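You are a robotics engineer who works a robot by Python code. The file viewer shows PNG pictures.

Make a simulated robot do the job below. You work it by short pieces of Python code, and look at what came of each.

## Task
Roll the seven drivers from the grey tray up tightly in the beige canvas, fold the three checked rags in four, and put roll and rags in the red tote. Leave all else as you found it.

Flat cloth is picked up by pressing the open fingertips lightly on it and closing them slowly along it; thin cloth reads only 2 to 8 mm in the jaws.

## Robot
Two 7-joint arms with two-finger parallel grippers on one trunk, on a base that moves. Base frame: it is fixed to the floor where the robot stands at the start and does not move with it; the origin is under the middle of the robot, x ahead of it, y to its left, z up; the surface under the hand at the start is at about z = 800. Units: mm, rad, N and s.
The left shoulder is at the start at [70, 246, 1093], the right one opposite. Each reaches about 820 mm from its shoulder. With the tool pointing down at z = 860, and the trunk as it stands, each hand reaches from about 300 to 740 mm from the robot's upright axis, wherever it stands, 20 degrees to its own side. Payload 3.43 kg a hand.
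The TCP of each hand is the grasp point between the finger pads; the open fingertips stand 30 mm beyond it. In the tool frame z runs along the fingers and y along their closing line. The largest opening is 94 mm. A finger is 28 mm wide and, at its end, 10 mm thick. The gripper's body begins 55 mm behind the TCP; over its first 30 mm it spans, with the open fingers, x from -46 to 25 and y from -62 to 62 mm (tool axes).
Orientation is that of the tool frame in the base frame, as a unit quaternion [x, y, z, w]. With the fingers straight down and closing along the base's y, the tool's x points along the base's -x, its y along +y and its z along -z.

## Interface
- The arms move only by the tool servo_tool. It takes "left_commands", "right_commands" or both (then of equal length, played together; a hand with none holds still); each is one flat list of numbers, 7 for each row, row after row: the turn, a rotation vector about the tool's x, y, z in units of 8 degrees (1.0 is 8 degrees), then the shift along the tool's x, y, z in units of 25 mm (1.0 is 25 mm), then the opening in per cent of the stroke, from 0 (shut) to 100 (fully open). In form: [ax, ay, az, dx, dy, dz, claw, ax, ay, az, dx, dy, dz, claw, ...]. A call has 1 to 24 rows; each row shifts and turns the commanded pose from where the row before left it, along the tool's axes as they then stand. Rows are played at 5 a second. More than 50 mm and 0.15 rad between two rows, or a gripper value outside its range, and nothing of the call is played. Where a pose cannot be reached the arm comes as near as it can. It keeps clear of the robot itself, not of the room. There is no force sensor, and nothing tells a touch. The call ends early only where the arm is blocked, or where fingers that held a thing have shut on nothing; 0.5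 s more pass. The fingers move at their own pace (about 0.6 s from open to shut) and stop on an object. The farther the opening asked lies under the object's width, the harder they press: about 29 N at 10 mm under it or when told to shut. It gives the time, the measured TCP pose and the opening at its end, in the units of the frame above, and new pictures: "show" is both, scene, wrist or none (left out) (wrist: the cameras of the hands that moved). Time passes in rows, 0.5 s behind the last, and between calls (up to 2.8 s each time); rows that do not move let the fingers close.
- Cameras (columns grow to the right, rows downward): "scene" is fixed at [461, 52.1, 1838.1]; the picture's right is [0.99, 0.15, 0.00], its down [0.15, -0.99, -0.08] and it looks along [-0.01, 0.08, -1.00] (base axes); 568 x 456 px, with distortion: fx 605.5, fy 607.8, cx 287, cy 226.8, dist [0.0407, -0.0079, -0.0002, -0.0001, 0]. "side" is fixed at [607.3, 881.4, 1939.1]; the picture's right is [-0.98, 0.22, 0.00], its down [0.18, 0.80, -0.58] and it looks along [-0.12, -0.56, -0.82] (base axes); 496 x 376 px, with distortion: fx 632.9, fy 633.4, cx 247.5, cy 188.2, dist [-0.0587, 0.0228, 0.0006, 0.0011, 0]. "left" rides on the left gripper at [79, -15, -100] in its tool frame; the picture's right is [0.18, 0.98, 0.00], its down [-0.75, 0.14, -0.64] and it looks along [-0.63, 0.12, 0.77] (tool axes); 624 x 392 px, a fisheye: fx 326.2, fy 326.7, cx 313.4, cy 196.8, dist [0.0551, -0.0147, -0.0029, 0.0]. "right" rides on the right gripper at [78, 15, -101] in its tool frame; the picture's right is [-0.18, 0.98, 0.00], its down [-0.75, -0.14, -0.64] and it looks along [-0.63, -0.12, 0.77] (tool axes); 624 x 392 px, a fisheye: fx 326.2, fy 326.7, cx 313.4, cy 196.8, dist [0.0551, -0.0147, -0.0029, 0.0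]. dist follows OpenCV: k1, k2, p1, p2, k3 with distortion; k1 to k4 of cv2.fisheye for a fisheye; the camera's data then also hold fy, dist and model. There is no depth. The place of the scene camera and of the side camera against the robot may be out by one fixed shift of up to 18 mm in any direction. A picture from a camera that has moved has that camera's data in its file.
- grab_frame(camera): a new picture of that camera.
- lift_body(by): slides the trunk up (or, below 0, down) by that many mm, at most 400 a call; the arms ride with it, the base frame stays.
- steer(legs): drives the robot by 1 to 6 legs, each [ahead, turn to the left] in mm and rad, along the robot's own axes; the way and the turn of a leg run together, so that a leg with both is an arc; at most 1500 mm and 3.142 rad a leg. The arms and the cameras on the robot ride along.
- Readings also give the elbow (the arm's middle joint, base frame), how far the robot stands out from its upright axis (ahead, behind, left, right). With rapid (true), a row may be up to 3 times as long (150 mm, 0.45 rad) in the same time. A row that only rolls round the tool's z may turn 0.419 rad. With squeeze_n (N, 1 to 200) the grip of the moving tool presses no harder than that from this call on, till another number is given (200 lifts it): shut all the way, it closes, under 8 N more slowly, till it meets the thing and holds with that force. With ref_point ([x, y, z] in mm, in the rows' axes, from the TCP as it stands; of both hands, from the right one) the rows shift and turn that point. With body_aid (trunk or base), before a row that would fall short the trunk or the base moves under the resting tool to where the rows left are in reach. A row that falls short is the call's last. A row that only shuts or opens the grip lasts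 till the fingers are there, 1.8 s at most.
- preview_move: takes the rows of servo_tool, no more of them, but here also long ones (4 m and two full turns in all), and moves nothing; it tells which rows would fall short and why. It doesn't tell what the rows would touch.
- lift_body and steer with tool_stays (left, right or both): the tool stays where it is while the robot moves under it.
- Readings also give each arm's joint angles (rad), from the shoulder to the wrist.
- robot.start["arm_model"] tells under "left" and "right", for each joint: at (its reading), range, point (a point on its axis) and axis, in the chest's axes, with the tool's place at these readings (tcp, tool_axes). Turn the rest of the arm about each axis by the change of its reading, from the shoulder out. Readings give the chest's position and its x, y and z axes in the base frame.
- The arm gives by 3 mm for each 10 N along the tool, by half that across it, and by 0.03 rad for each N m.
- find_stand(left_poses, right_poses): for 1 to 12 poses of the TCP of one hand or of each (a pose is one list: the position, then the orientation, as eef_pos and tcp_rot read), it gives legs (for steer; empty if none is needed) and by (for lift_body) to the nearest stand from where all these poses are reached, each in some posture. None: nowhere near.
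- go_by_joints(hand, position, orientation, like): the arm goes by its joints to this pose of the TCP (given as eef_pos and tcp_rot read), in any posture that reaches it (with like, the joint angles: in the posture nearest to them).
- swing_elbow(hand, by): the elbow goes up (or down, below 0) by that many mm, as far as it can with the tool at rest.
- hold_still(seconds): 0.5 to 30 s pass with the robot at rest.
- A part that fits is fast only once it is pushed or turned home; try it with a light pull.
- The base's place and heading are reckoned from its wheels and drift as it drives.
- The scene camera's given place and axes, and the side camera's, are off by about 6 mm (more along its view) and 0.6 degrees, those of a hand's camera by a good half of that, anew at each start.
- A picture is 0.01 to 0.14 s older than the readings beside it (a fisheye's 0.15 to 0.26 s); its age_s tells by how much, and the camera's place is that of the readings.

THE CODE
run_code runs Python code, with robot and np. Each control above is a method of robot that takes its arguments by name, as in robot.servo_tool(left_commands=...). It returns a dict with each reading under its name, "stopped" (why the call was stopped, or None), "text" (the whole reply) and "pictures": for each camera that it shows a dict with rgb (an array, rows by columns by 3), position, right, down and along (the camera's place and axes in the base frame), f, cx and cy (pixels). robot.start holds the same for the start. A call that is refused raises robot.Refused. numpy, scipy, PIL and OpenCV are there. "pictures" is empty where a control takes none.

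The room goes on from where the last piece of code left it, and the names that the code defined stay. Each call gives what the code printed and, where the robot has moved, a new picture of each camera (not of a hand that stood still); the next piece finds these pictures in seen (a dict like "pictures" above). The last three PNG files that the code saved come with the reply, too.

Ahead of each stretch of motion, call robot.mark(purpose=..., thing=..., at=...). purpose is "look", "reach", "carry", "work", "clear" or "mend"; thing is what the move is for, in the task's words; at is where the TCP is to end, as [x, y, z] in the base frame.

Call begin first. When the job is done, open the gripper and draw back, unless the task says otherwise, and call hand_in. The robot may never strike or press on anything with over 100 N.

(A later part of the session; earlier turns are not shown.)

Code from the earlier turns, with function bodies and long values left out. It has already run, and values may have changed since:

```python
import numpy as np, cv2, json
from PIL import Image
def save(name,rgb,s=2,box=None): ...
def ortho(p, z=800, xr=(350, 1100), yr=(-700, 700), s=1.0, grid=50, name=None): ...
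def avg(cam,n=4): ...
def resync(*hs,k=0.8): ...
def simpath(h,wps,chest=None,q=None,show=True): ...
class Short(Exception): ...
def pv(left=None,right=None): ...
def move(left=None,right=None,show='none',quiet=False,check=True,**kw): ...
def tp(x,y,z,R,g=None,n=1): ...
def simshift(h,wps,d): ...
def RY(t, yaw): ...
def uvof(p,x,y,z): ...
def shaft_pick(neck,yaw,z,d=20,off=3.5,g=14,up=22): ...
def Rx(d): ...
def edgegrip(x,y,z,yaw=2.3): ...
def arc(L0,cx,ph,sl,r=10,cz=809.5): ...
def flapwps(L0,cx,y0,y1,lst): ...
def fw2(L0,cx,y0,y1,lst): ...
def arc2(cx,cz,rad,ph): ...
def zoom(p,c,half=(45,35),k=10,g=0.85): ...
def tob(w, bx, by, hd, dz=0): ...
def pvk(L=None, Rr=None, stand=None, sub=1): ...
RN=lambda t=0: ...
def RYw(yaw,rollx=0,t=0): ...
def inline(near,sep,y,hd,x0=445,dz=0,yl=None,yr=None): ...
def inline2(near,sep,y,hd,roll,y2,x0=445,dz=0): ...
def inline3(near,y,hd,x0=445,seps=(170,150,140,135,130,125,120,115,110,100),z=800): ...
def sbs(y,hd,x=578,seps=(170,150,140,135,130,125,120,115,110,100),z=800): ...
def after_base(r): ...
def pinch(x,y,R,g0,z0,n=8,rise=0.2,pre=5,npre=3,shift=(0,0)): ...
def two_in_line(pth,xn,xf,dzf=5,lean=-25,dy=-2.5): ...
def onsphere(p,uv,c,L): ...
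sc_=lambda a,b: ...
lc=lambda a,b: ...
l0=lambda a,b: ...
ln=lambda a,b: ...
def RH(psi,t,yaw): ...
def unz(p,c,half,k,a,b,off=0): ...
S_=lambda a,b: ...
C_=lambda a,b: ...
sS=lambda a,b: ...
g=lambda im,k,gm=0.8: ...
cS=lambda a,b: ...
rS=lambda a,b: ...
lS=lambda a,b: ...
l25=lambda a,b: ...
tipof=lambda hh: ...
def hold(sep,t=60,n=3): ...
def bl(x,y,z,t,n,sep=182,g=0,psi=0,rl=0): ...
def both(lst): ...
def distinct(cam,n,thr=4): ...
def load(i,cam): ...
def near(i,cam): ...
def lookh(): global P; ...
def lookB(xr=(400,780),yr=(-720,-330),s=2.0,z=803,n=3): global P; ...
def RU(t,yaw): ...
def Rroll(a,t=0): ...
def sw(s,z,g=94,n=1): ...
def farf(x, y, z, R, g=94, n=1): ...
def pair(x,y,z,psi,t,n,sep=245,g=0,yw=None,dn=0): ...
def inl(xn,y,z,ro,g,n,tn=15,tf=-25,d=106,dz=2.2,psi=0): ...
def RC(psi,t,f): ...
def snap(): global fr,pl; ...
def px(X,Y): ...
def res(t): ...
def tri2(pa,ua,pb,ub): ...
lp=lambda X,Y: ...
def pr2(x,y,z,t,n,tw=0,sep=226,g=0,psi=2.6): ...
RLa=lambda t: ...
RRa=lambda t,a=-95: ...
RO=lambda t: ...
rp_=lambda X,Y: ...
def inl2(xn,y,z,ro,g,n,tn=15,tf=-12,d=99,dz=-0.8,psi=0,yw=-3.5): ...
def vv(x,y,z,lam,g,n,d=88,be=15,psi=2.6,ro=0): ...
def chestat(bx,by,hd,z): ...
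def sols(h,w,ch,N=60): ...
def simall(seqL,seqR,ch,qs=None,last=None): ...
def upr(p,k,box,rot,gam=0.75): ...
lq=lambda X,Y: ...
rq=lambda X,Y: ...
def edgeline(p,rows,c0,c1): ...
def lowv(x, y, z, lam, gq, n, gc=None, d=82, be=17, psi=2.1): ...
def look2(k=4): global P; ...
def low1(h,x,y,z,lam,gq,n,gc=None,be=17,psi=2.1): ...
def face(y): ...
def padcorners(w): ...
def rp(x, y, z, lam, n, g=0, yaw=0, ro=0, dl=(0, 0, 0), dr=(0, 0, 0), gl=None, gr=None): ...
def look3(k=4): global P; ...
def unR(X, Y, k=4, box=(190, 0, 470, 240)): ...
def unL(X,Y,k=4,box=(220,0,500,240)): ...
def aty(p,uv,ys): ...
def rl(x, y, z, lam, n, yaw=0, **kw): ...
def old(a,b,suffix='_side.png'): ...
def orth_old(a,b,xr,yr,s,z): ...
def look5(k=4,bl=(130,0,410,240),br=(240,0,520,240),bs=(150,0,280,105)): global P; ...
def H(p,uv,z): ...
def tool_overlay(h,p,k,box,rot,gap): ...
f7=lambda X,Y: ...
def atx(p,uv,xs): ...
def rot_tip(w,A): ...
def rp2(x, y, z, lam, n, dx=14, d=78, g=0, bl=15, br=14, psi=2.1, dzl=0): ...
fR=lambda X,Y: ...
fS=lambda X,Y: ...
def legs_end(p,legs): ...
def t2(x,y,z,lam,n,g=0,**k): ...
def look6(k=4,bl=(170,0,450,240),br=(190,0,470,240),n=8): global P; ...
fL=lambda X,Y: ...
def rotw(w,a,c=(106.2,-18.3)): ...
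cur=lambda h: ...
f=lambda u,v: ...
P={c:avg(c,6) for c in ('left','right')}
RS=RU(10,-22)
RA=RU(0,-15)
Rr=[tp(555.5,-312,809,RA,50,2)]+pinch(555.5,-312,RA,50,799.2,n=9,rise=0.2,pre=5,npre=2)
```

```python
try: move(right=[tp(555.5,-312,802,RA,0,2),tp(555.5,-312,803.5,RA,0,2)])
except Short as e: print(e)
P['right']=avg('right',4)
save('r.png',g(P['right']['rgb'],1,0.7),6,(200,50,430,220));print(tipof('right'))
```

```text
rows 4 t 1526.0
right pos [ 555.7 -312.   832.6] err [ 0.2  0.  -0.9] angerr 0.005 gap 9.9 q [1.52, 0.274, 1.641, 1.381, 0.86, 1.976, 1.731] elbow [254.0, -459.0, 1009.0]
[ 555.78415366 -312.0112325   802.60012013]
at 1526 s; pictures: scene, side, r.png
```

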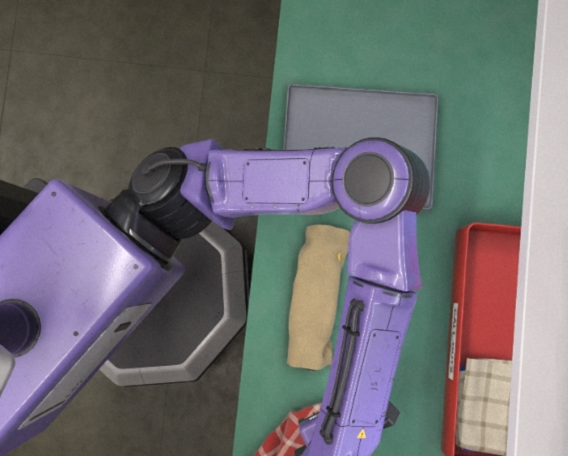

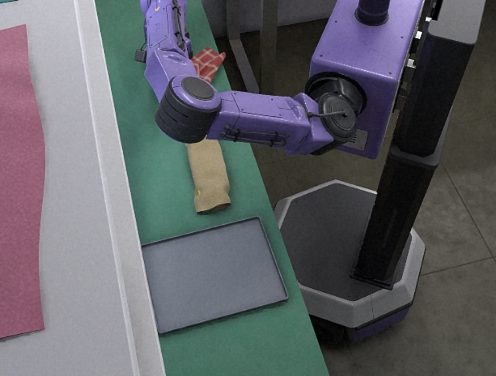

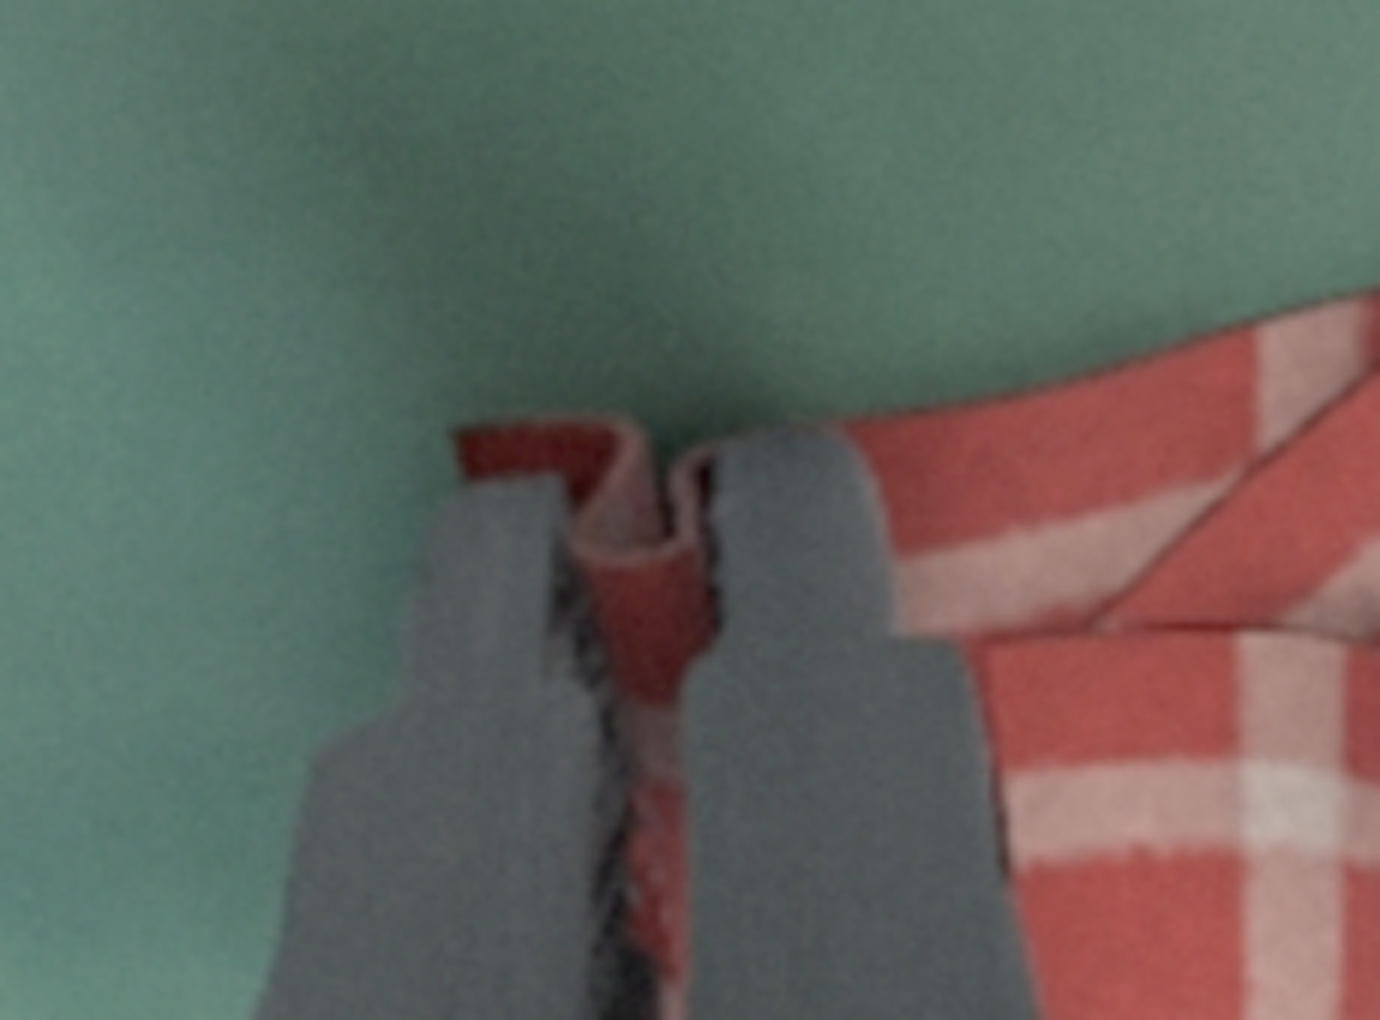

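```python
L=[tp(556,-155,905,Rroll(30,0),0,3),tp(545,-180,960,Rroll(10,0),0,5),tp(515,-205,1040,Rroll(-10,0),0,5),tp(480,-214,1112,Rroll(-22,0),0,5)]
Rr=[tp(556,-318,835,RU(0,-12),0,3),tp(548,-372,915,RU(0,-6),0,5),tp(517,-425,1015,RU(0,-2),0,5),tp(480,-444,1092,RU(0,0),0,5)]
print(pv(L,Rr))
robot.mark(purpose='mend',thing='red checked rag',at=[480,-214,1142])
try: move(left=L,right=Rr)
except Short as e: print(e)
P={c:avg(c,4) for c in ('side','left','right')}
save('l.png',P['left']['rgb'],2.2);save('r.png',g(P['right']['rgb'],1,0.8),2.2);save('a.png',P['side']['rgb'],7,(120,0,290,130))
```

```text
every row is in reach
rows 18 t 1530.2
left pos [ 480.2 -213.8 1142.4] err [0.2 0.2 0.4] angerr 0.005 gap 2.9 q [2.4, 0.33, 1.44, 1.415, 0.04, -2.307, -0.983] elbow [499.0, 105.0, 1228.0]
right pos [ 480.8 -444.7 1121.8] err [ 0.8 -0.7 -0.2] angerr 0.003 gap 10.1 q [2.213, 0.452, 1.417, 1.129, 1.059, 2.505, 0.744] elbow [172.0, -468.0, 1181.0]
at 1533 s; pictures: scene, right, left, side, l.png, r.png, a.png
```

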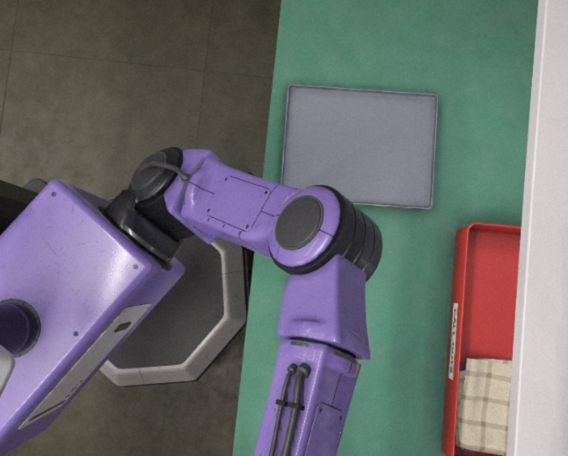

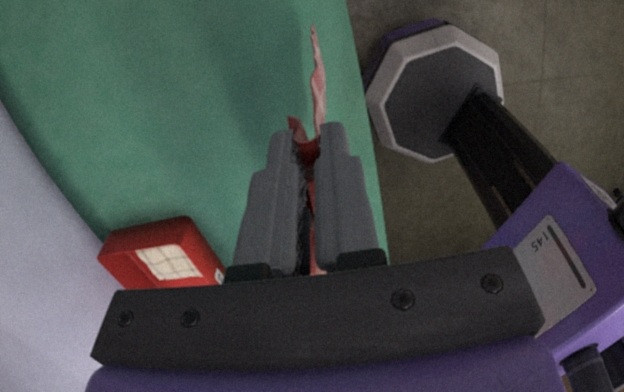

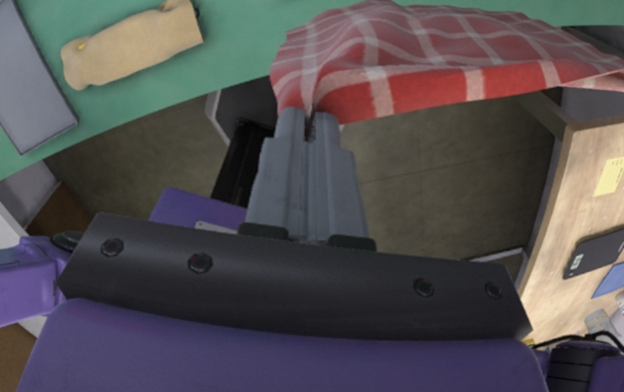

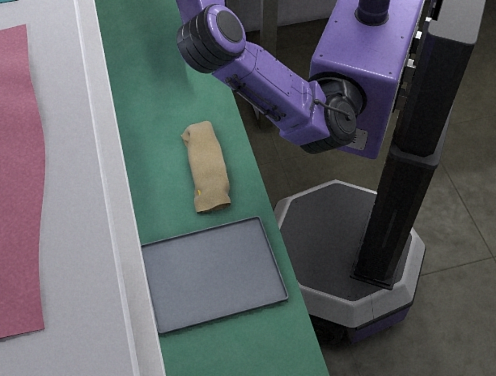

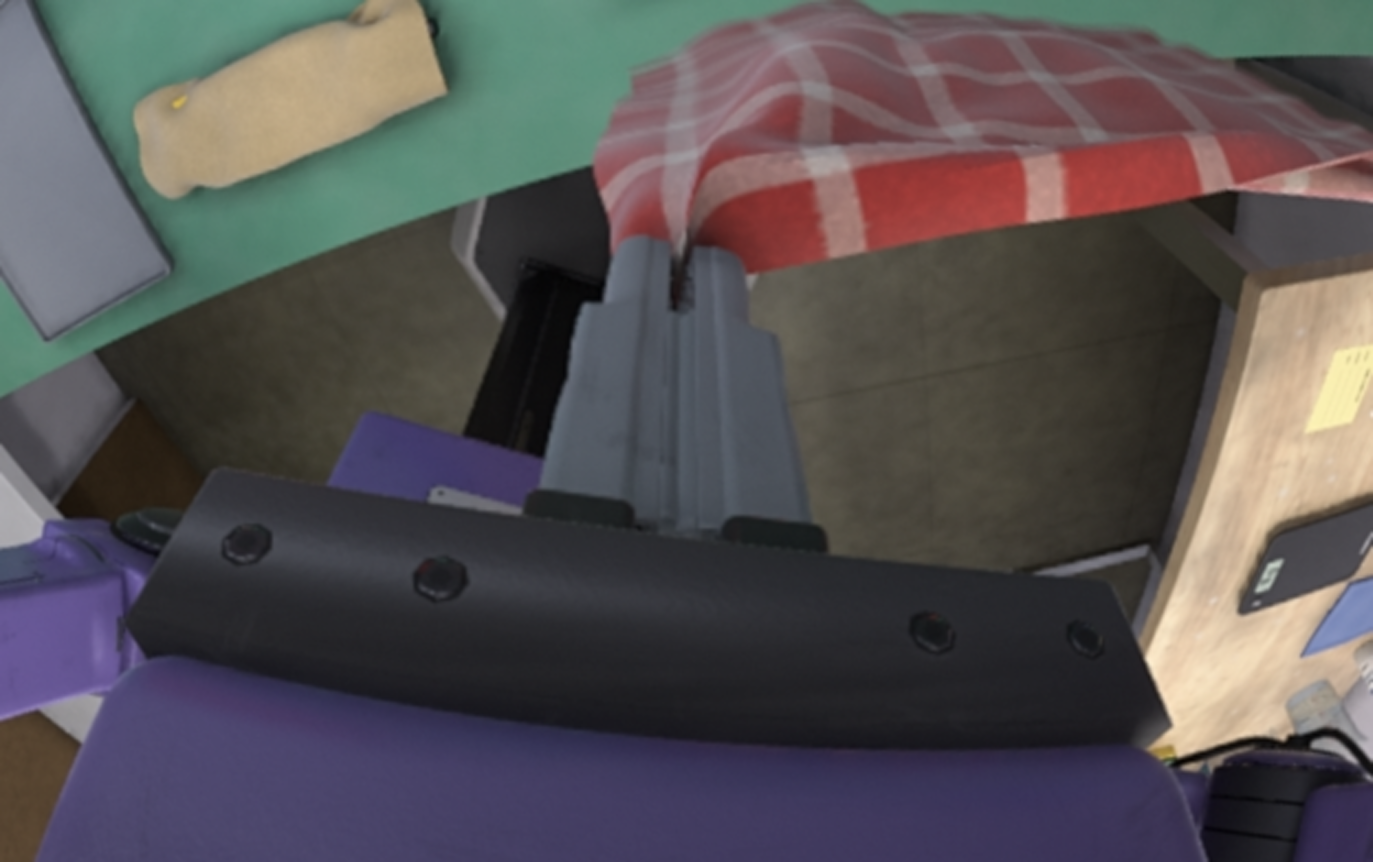

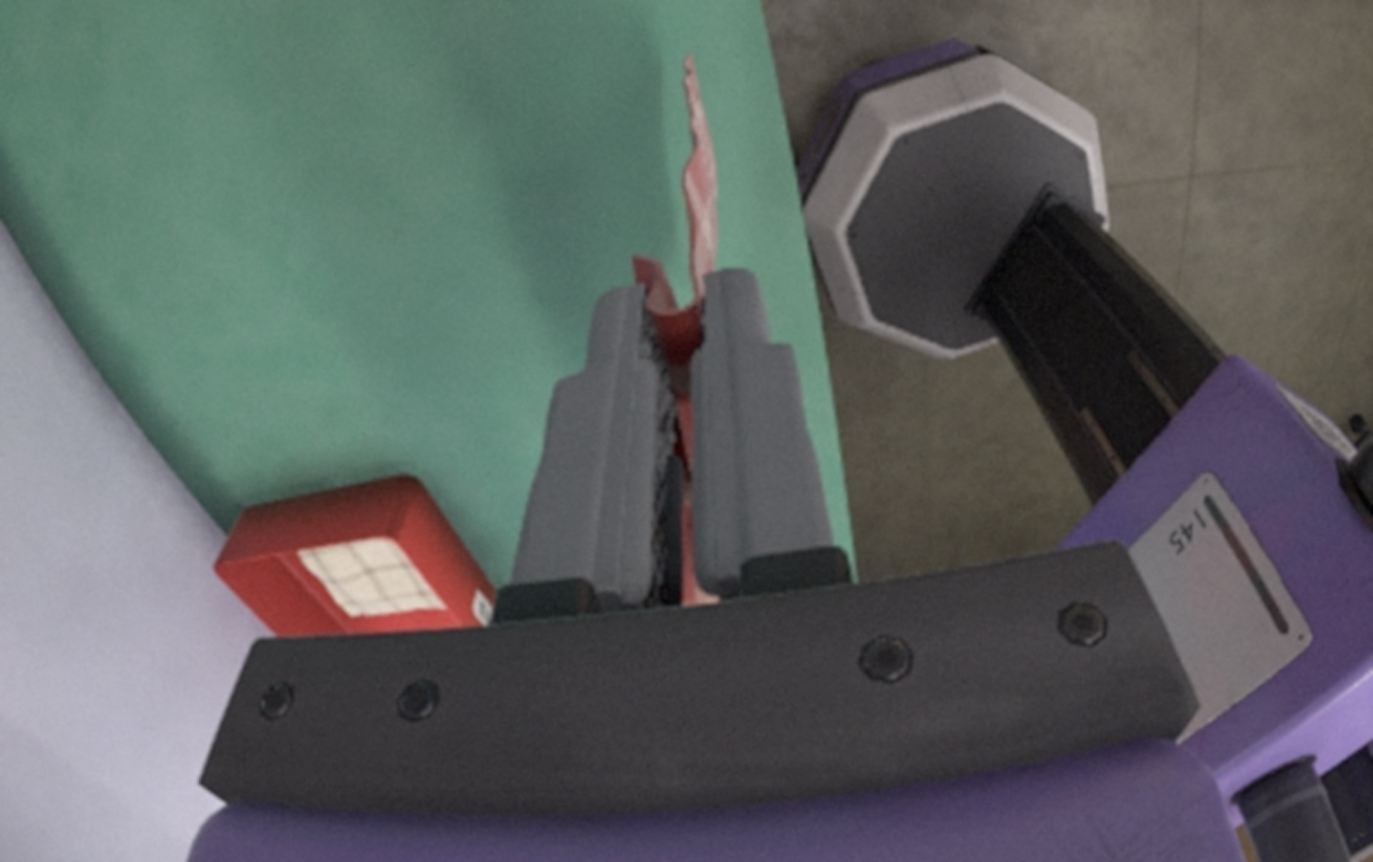

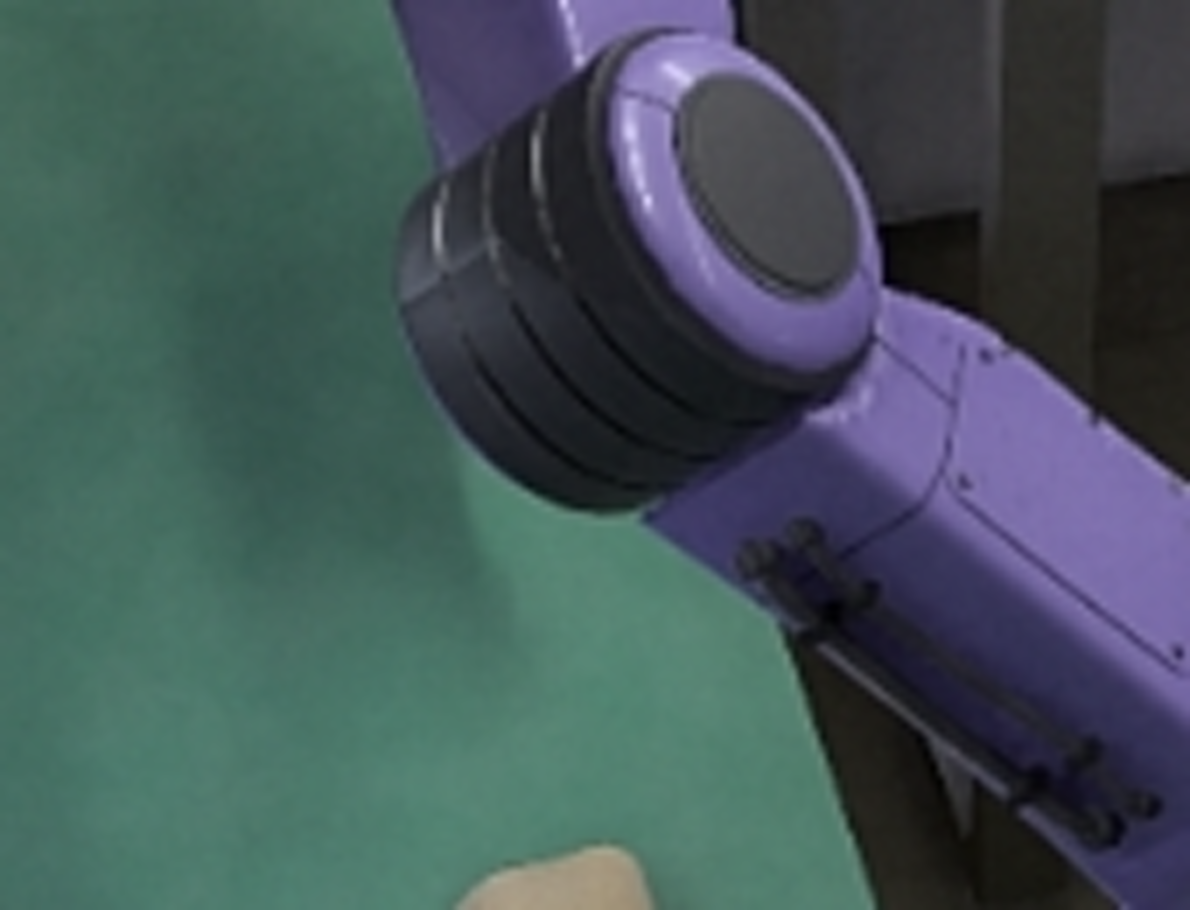

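```python
def fp(x,z,ta,lean,az,n,gl=0,gr=0,y=-444,s=230,off=23,ll=0):
    # right grip at (x,y,z); the left one leads by off along the cloth (ta: 90 = up, 0 = ahead, 180 = back)
    a=np.radians(ta)
    return tp(x+off*np.cos(a),y+s,z+off*np.sin(a),Rroll(az,ll),gl,n),tp(x,y,z,RU(lean,0),gr,n)
drag=[fp(420,1075,90,-4,-24,4),fp(392,1040,90,-8,-25,3),fp(390,995,90,-8,-25,3),fp(430,965,88,-6,-25,3),fp(500,925,72,0,-25,4),fp(570,900,55,8,-27,4),fp(632,893,55,16,-30,5)]
L,Rr=both(drag);print(pv(L,Rr));simpath('left',L[-3:]);simpath('right',Rr[-2:])
```

```text
every row is in reach
left [ 507. -214.  977.] err 0.0 0.000 [ 2.05  0.49  1.46  1.76 -0.49 -1.96 -1.12] elbow [ 561.  116. 1143.] wrist [ 507. -214. 1167.]
left [ 583. -214.  949.] err 0.0 0.000 [ 1.93  0.52  1.45  1.6  -0.6  -1.99 -1.33] elbow [ 574.  121. 1112.] wrist [ 583. -214. 1139.]
left [ 645. -214.  942.] err 0.0 0.000 [ 1.86  0.51  1.47  1.4  -0.64 -2.04 -1.53] elbow [ 578.  113. 1096.] wrist [ 645. -214. 1132.]
right [ 566. -444.  930.] err 0.0 0.000 [1.72 0.46 1.63 1.25 0.99 1.94 1.18] elbow [ 212. -494. 1063.] wrist [ 539. -444. 1118.]
right [ 624. -444.  922.] err 0.0 0.000 [1.65 0.33 1.69 1.06 0.97 1.76 1.2 ] elbow [ 241. -471. 1048.] wrist [ 571. -444. 1104.]
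at 1533 s; pictures: scene, side
```

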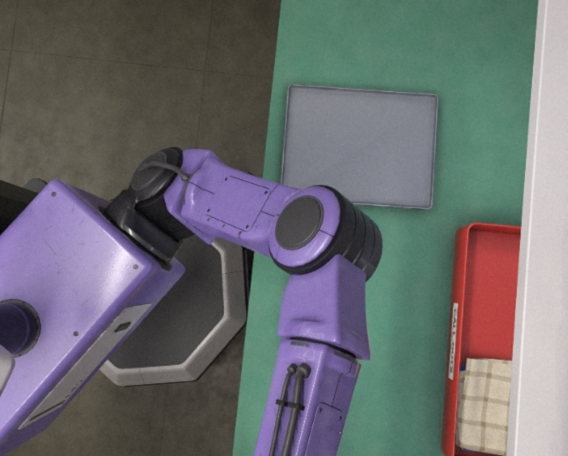

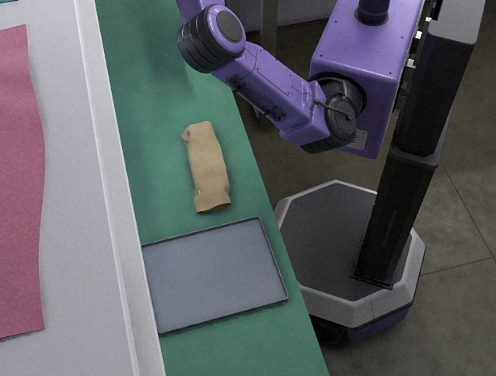

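```python
robot.mark(purpose='mend',thing='red checked rag',at=[645,-214,942])
try: move(left=L,right=Rr)
except Short as e: print(e)
lookB((390,690),(-500,-160),2.5,z=802,n=5)
save('l.png',P['left']['rgb'],2.2);save('r.png',g(P['right']['rgb'],1,0.8),2.2)
```

```text
rows 26 t 1539.2
left pos [ 645.5 -214.   941.9] err [0.3 0.  0.1] angerr 0.006 gap 2.9 q [1.897, 0.501, 1.426, 1.398, -0.623, -2.007, -1.55] elbow [576.0, 113.0, 1103.0]
right pos [ 623.8 -444.5  920.9] err [ 0.1 -0.5 -0.9] angerr 0.004 gap 10.1 q [1.656, 0.33, 1.688, 1.054, 0.979, 1.763, 1.19] elbow [241.0, -471.0, 1049.0]
at 1539 s; pictures: scene, right, left, side, c.png, l.png, r.png
```

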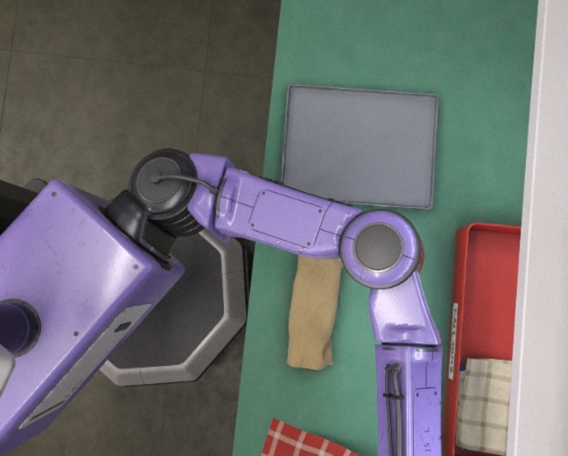

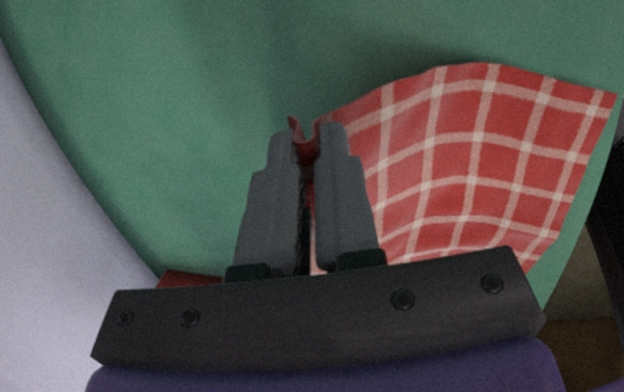

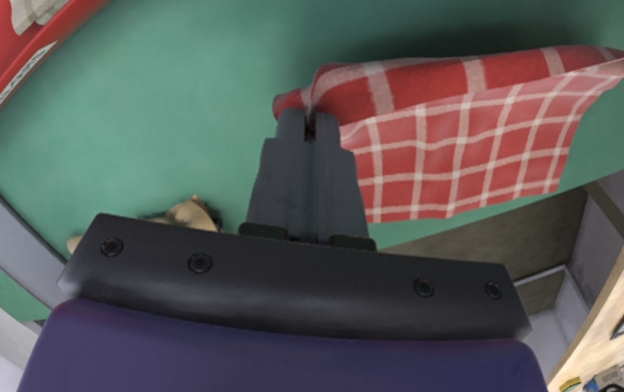

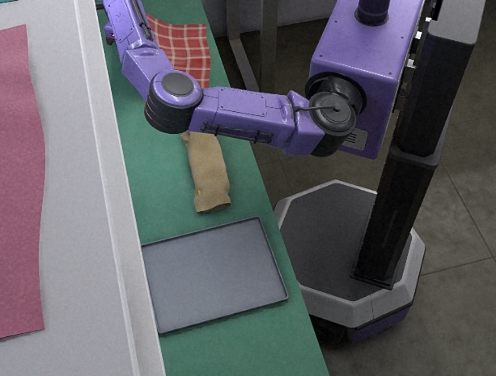

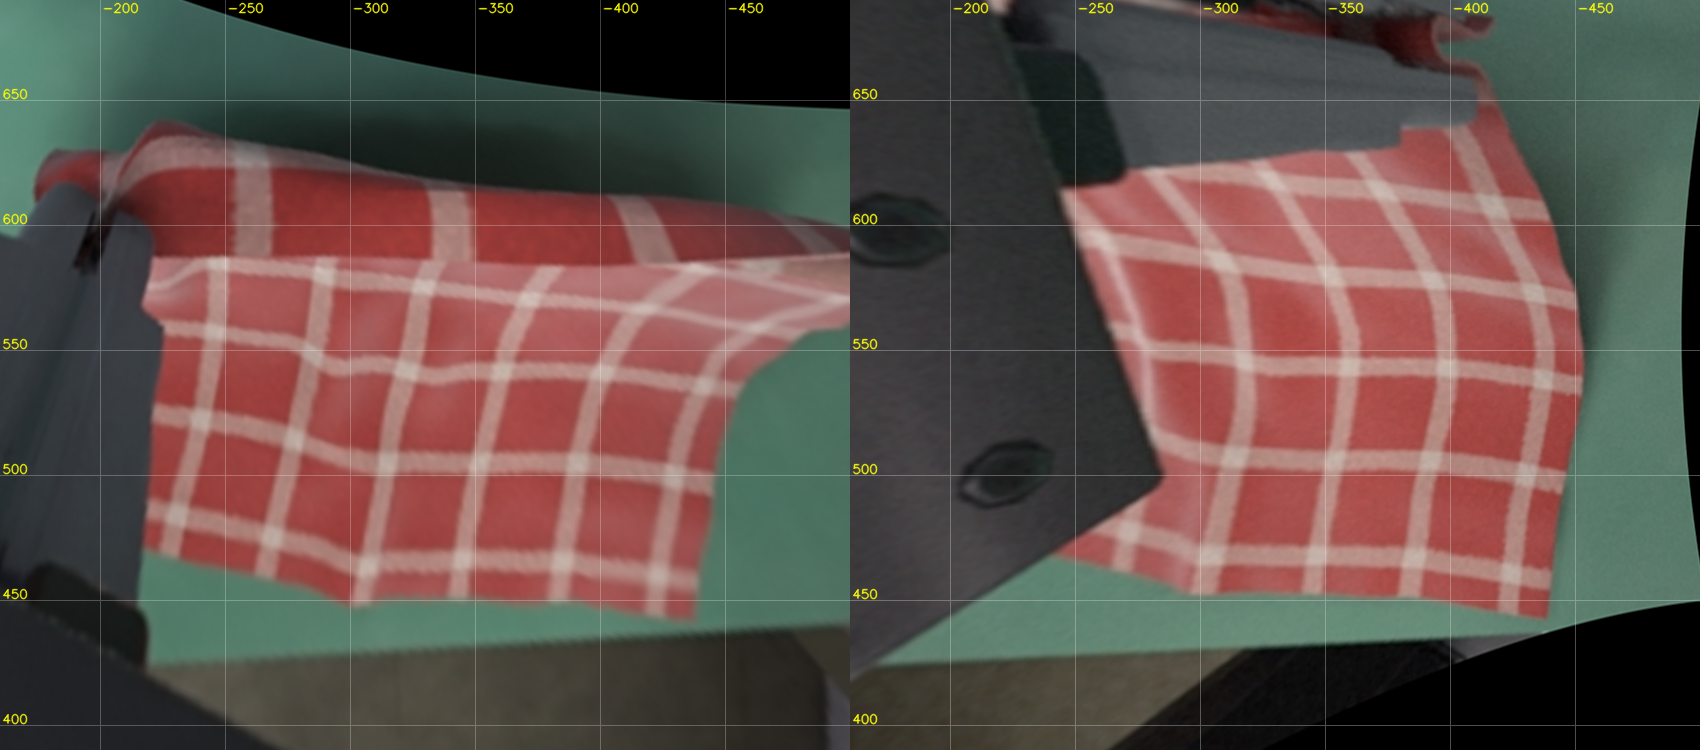

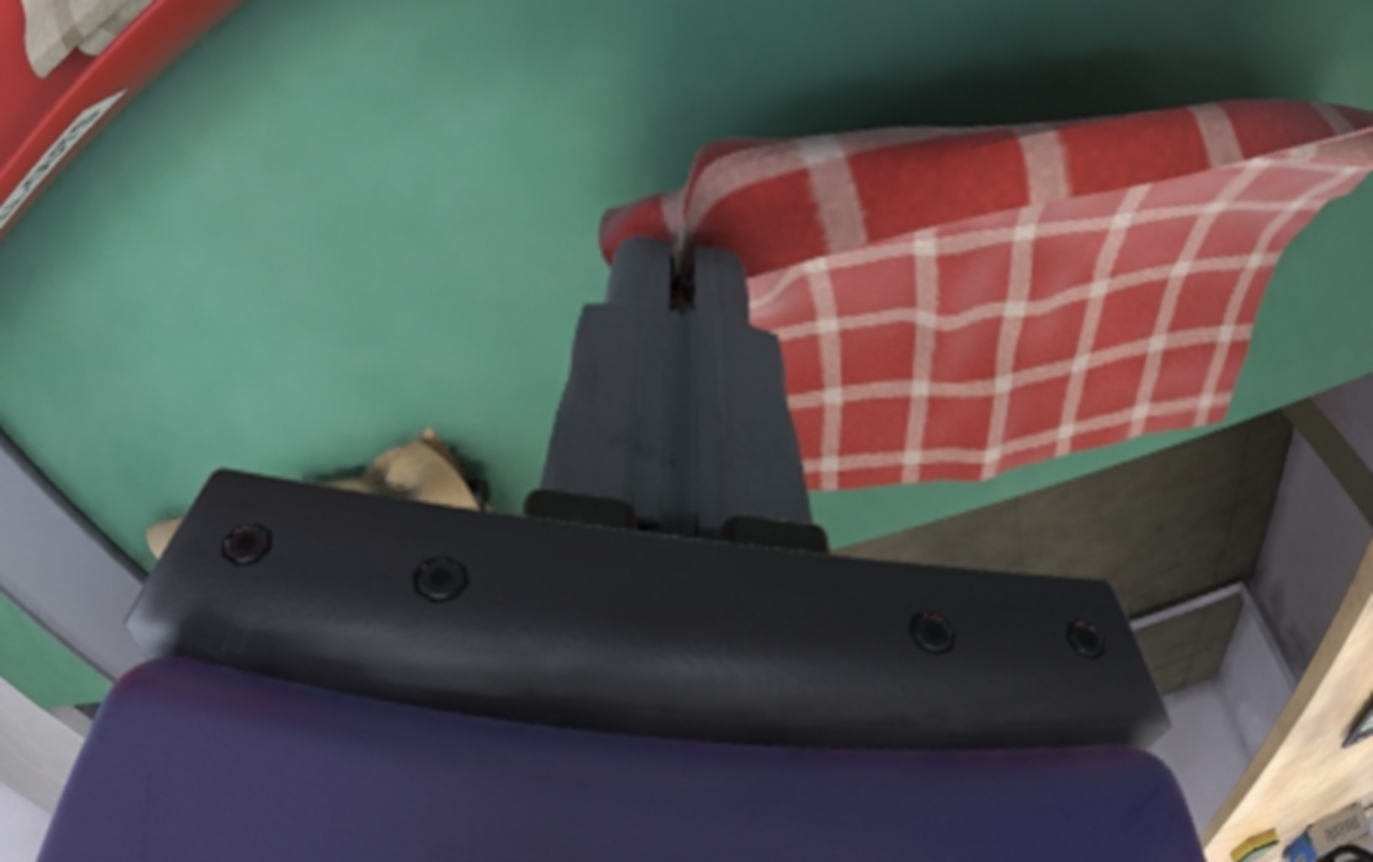

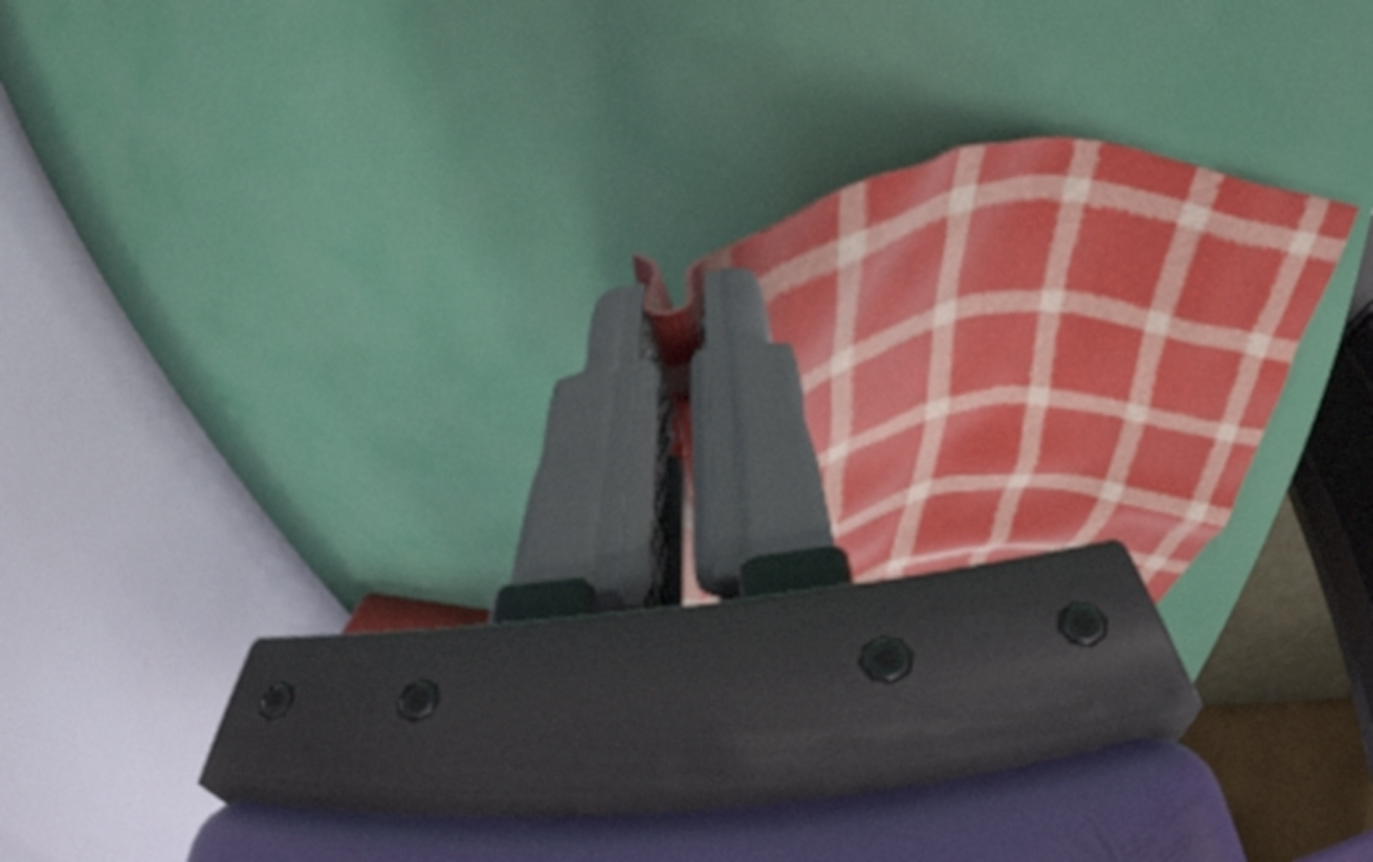

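```python
sc=avg('scene',6);print('left corner (scene cam)',H(sc,(274,418),802))
L=[tp(632,-211,920,Rroll(-33,0),0,3),tp(610,-209,914,Rroll(-38,0),0,3),tp(570,-205,884,Rroll(-44,0),0,4),tp(532,-201,846,Rroll(-49,0),0,4),tp(500,-197.5,815,Rroll(-53,0),0,5)]
Rr=[tp(603,-441,893,RU(13,-3),0,3),tp(578,-439,884,RU(12,-5),0,3),tp(548,-436,859,RU(16,-7),0,4),tp(523,-433,833,RU(20,-8),0,4),tp(503,-431,815,RU(22,-8),0,5)]
print([round(float(np.linalg.norm(a['p']+30*a['R'][:,2]-b['p']-30*b['R'][:,2])),1) for a,b in zip(L,Rr)]);print(pv(L,Rr))
robot.mark(purpose='work',thing='red checked rag',at=[500,-198,845])
try: move(left=L,right=Rr)
except Short as e: print(e)
lookB((410,660),(-490,-140),2.5,z=803,n=5)
save('l.png',P['left']['rgb'],2.2);save('r.png',g(P['right']['rgb'],1,0.8),2.2)
```

```text
left corner (scene cam) [471.0, -174.0, 802.0]
[233.4, 234.1, 233.4, 232.5, 233.5]
every row is in reach
rows 19 t 1543.6
left pos [ 499.8 -197.6  845.5] err [-0.2 -0.1  0.5] angerr 0.006 gap 2.9 q [1.74, 0.567, 1.443, 1.941, -0.894, -1.792, -1.59] elbow [586.0, 126.0, 1060.0]
right pos [ 491.8 -430.4  842.5] err [-0.1 -1.  -0.3] angerr 0.004 gap 10.1 q [1.429, 0.852, 1.73, 1.892, 0.805, 1.595, 1.723] elbow [111.0, -545.0, 995.0]
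at 1544 s; pictures: scene, right, left, side, c.png, l.png, r.png
```

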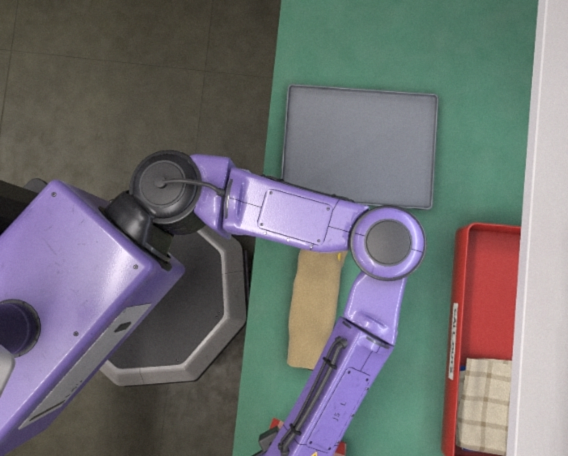

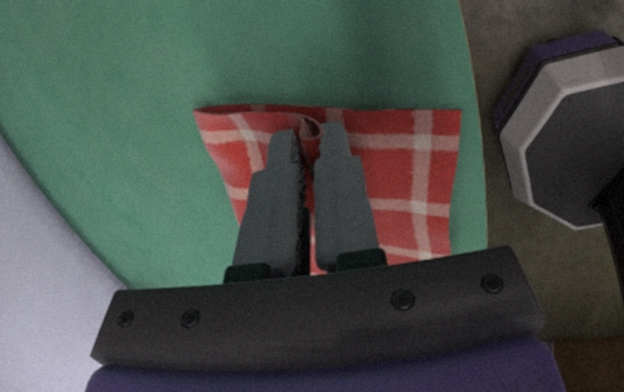

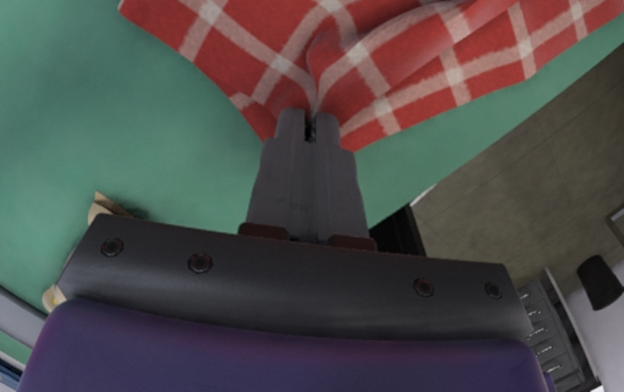

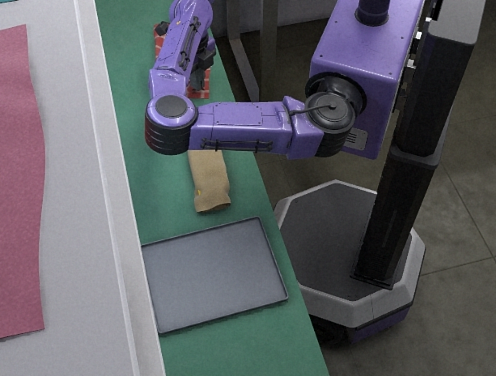

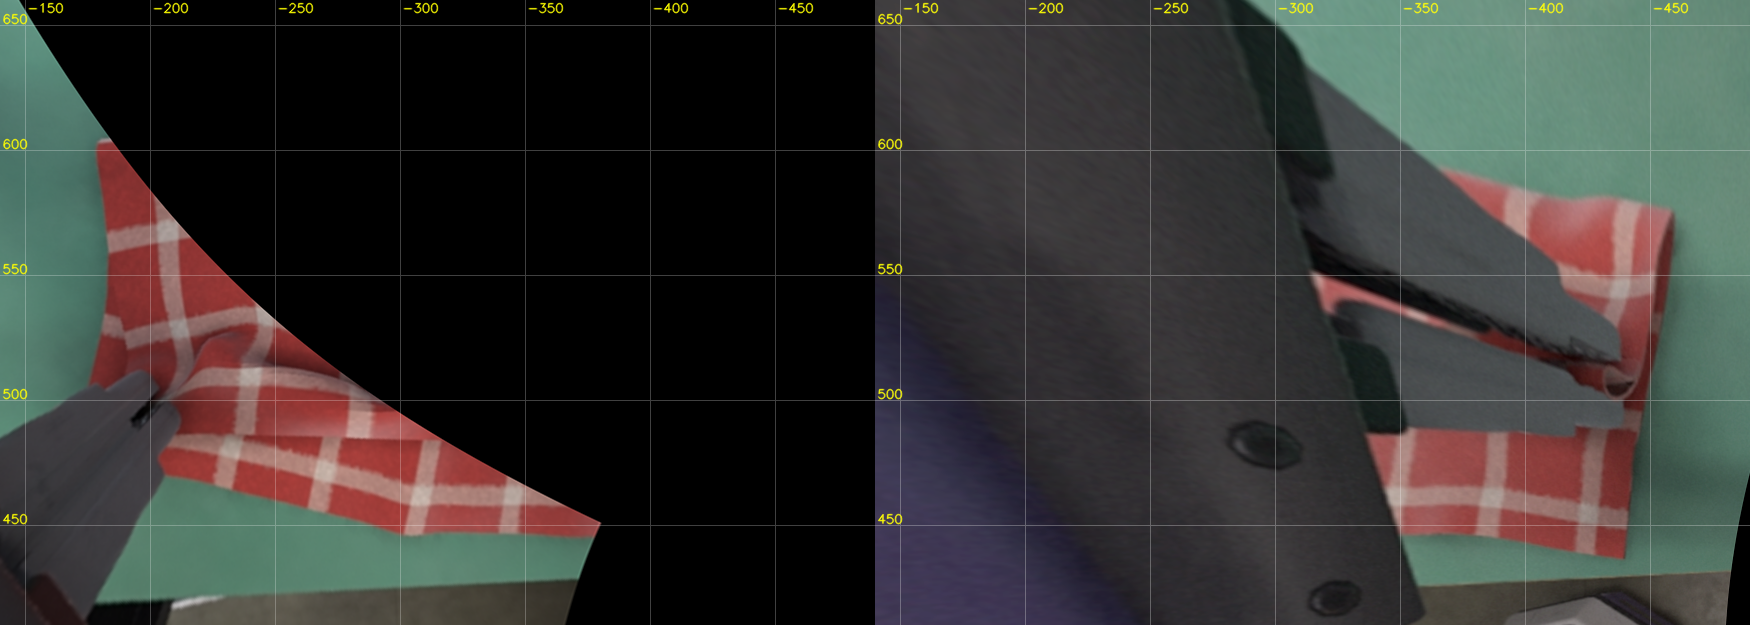

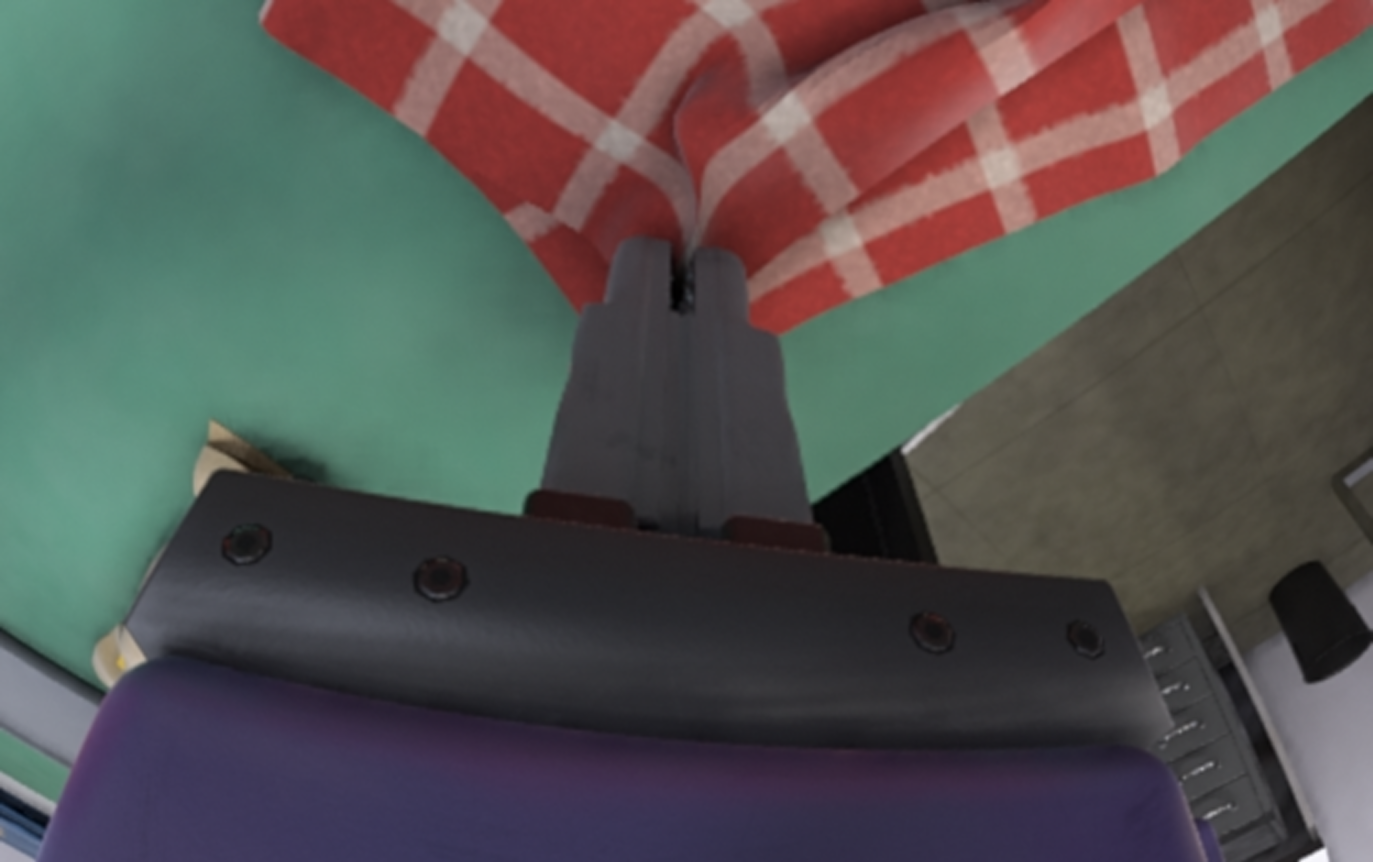

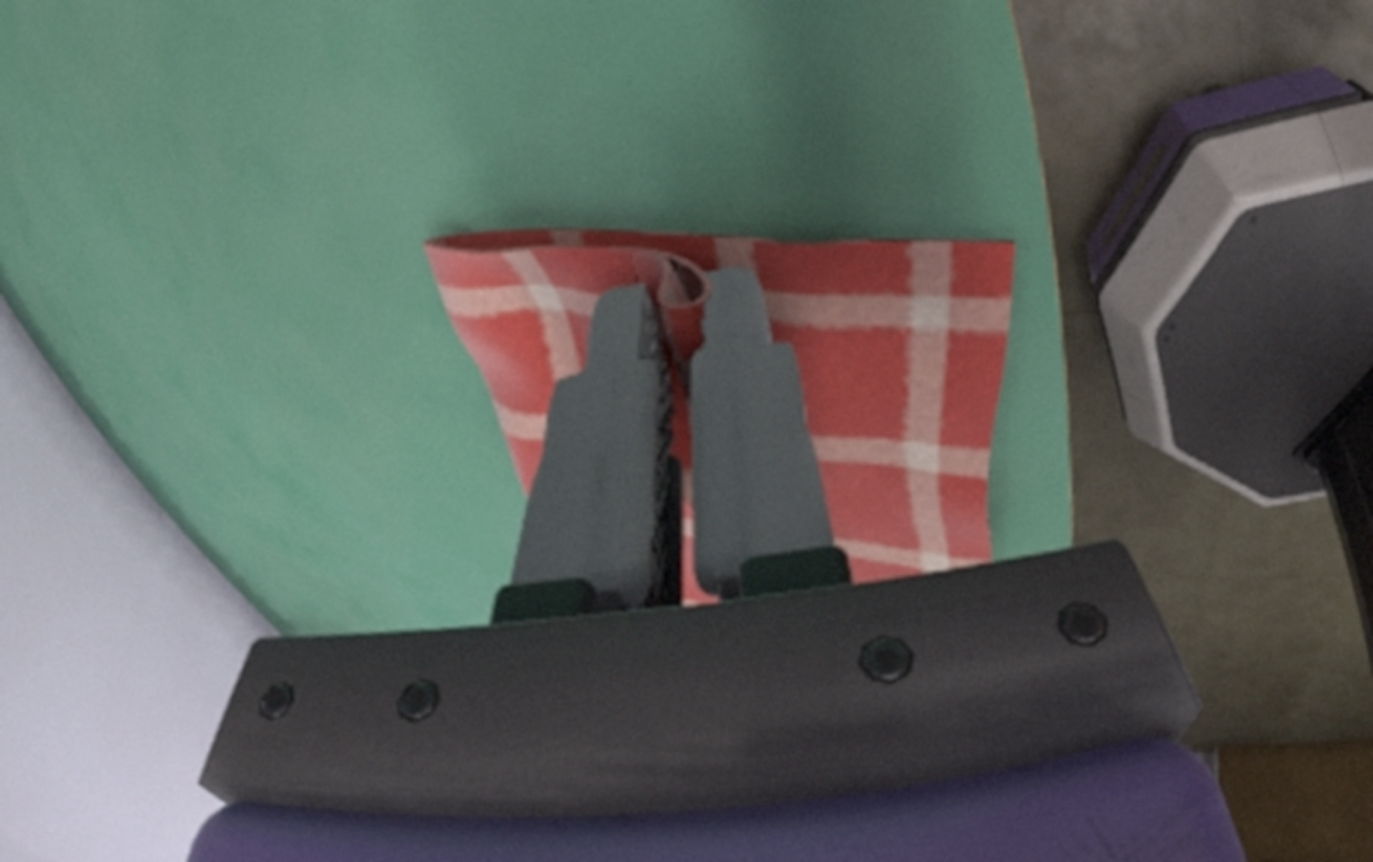

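```python
resync('left','right',k=0.6)
RLd=Rroll(-53,0)
L=[tp(496,-195,806,RLd,0,3),tp(495,-194.5,802.4,RLd,0,2),tp(495,-194.5,802.2,RLd,12,2),tp(495,-194.5,802.2,RLd,32,5),tp(495,-194.5,815,RLd,36,3),tp(500,-198,850,Rroll(-35,0),42,4),tp(505,-205,880,Rroll(-10,0),48,4)]
Rr=[tp(500,-431,813,RU(19,-8),0,2),tp(496,-431,811,RU(15,-8),20,3),tp(480,-429,808.5,RU(6,-8),24,4),tp(460,-427,807,RU(-2,-8),24,4),tp(424,-423,806.6,RU(-5,-8),24,6),tp(424,-425,830,RU(-3,-8),30,2),tp(450,-430,860,RU(0,-4),40,2)]
print(pv(L,Rr))
robot.mark(purpose='clear',thing='red checked rag',at=[450,-430,890])
try: move(left=L,right=Rr)
except Short as e: print(e)
resync('left','right',k=1)
lookB((410,660),(-490,-140),2.5,z=803,n=5)
save('a.png',P['side']['rgb'],9,(130,10,250,115));save('r.png',g(P['right']['rgb'],1,0.8),2.2)
```

```text
every row is in reach
rows 23 t 1548.8
left pos [ 505.2 -204.8  909.6] err [ 0.2  0.2 -0.4] angerr 0.004 gap 46.2 q [1.993, 0.527, 1.356, 1.873, -0.674, -1.77, -0.916] elbow [570.0, 125.0, 1123.0]
right pos [ 450.3 -430.7  889.9] err [ 0.3 -0.7 -0.1] angerr 0.003 gap 40.5 q [1.688, 0.768, 1.595, 1.74, 0.986, 2.044, 1.37] elbow [134.0, -538.0, 1047.0]
at 1549 s; pictures: scene, right, left, side, c.png, a.png, r.png
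```

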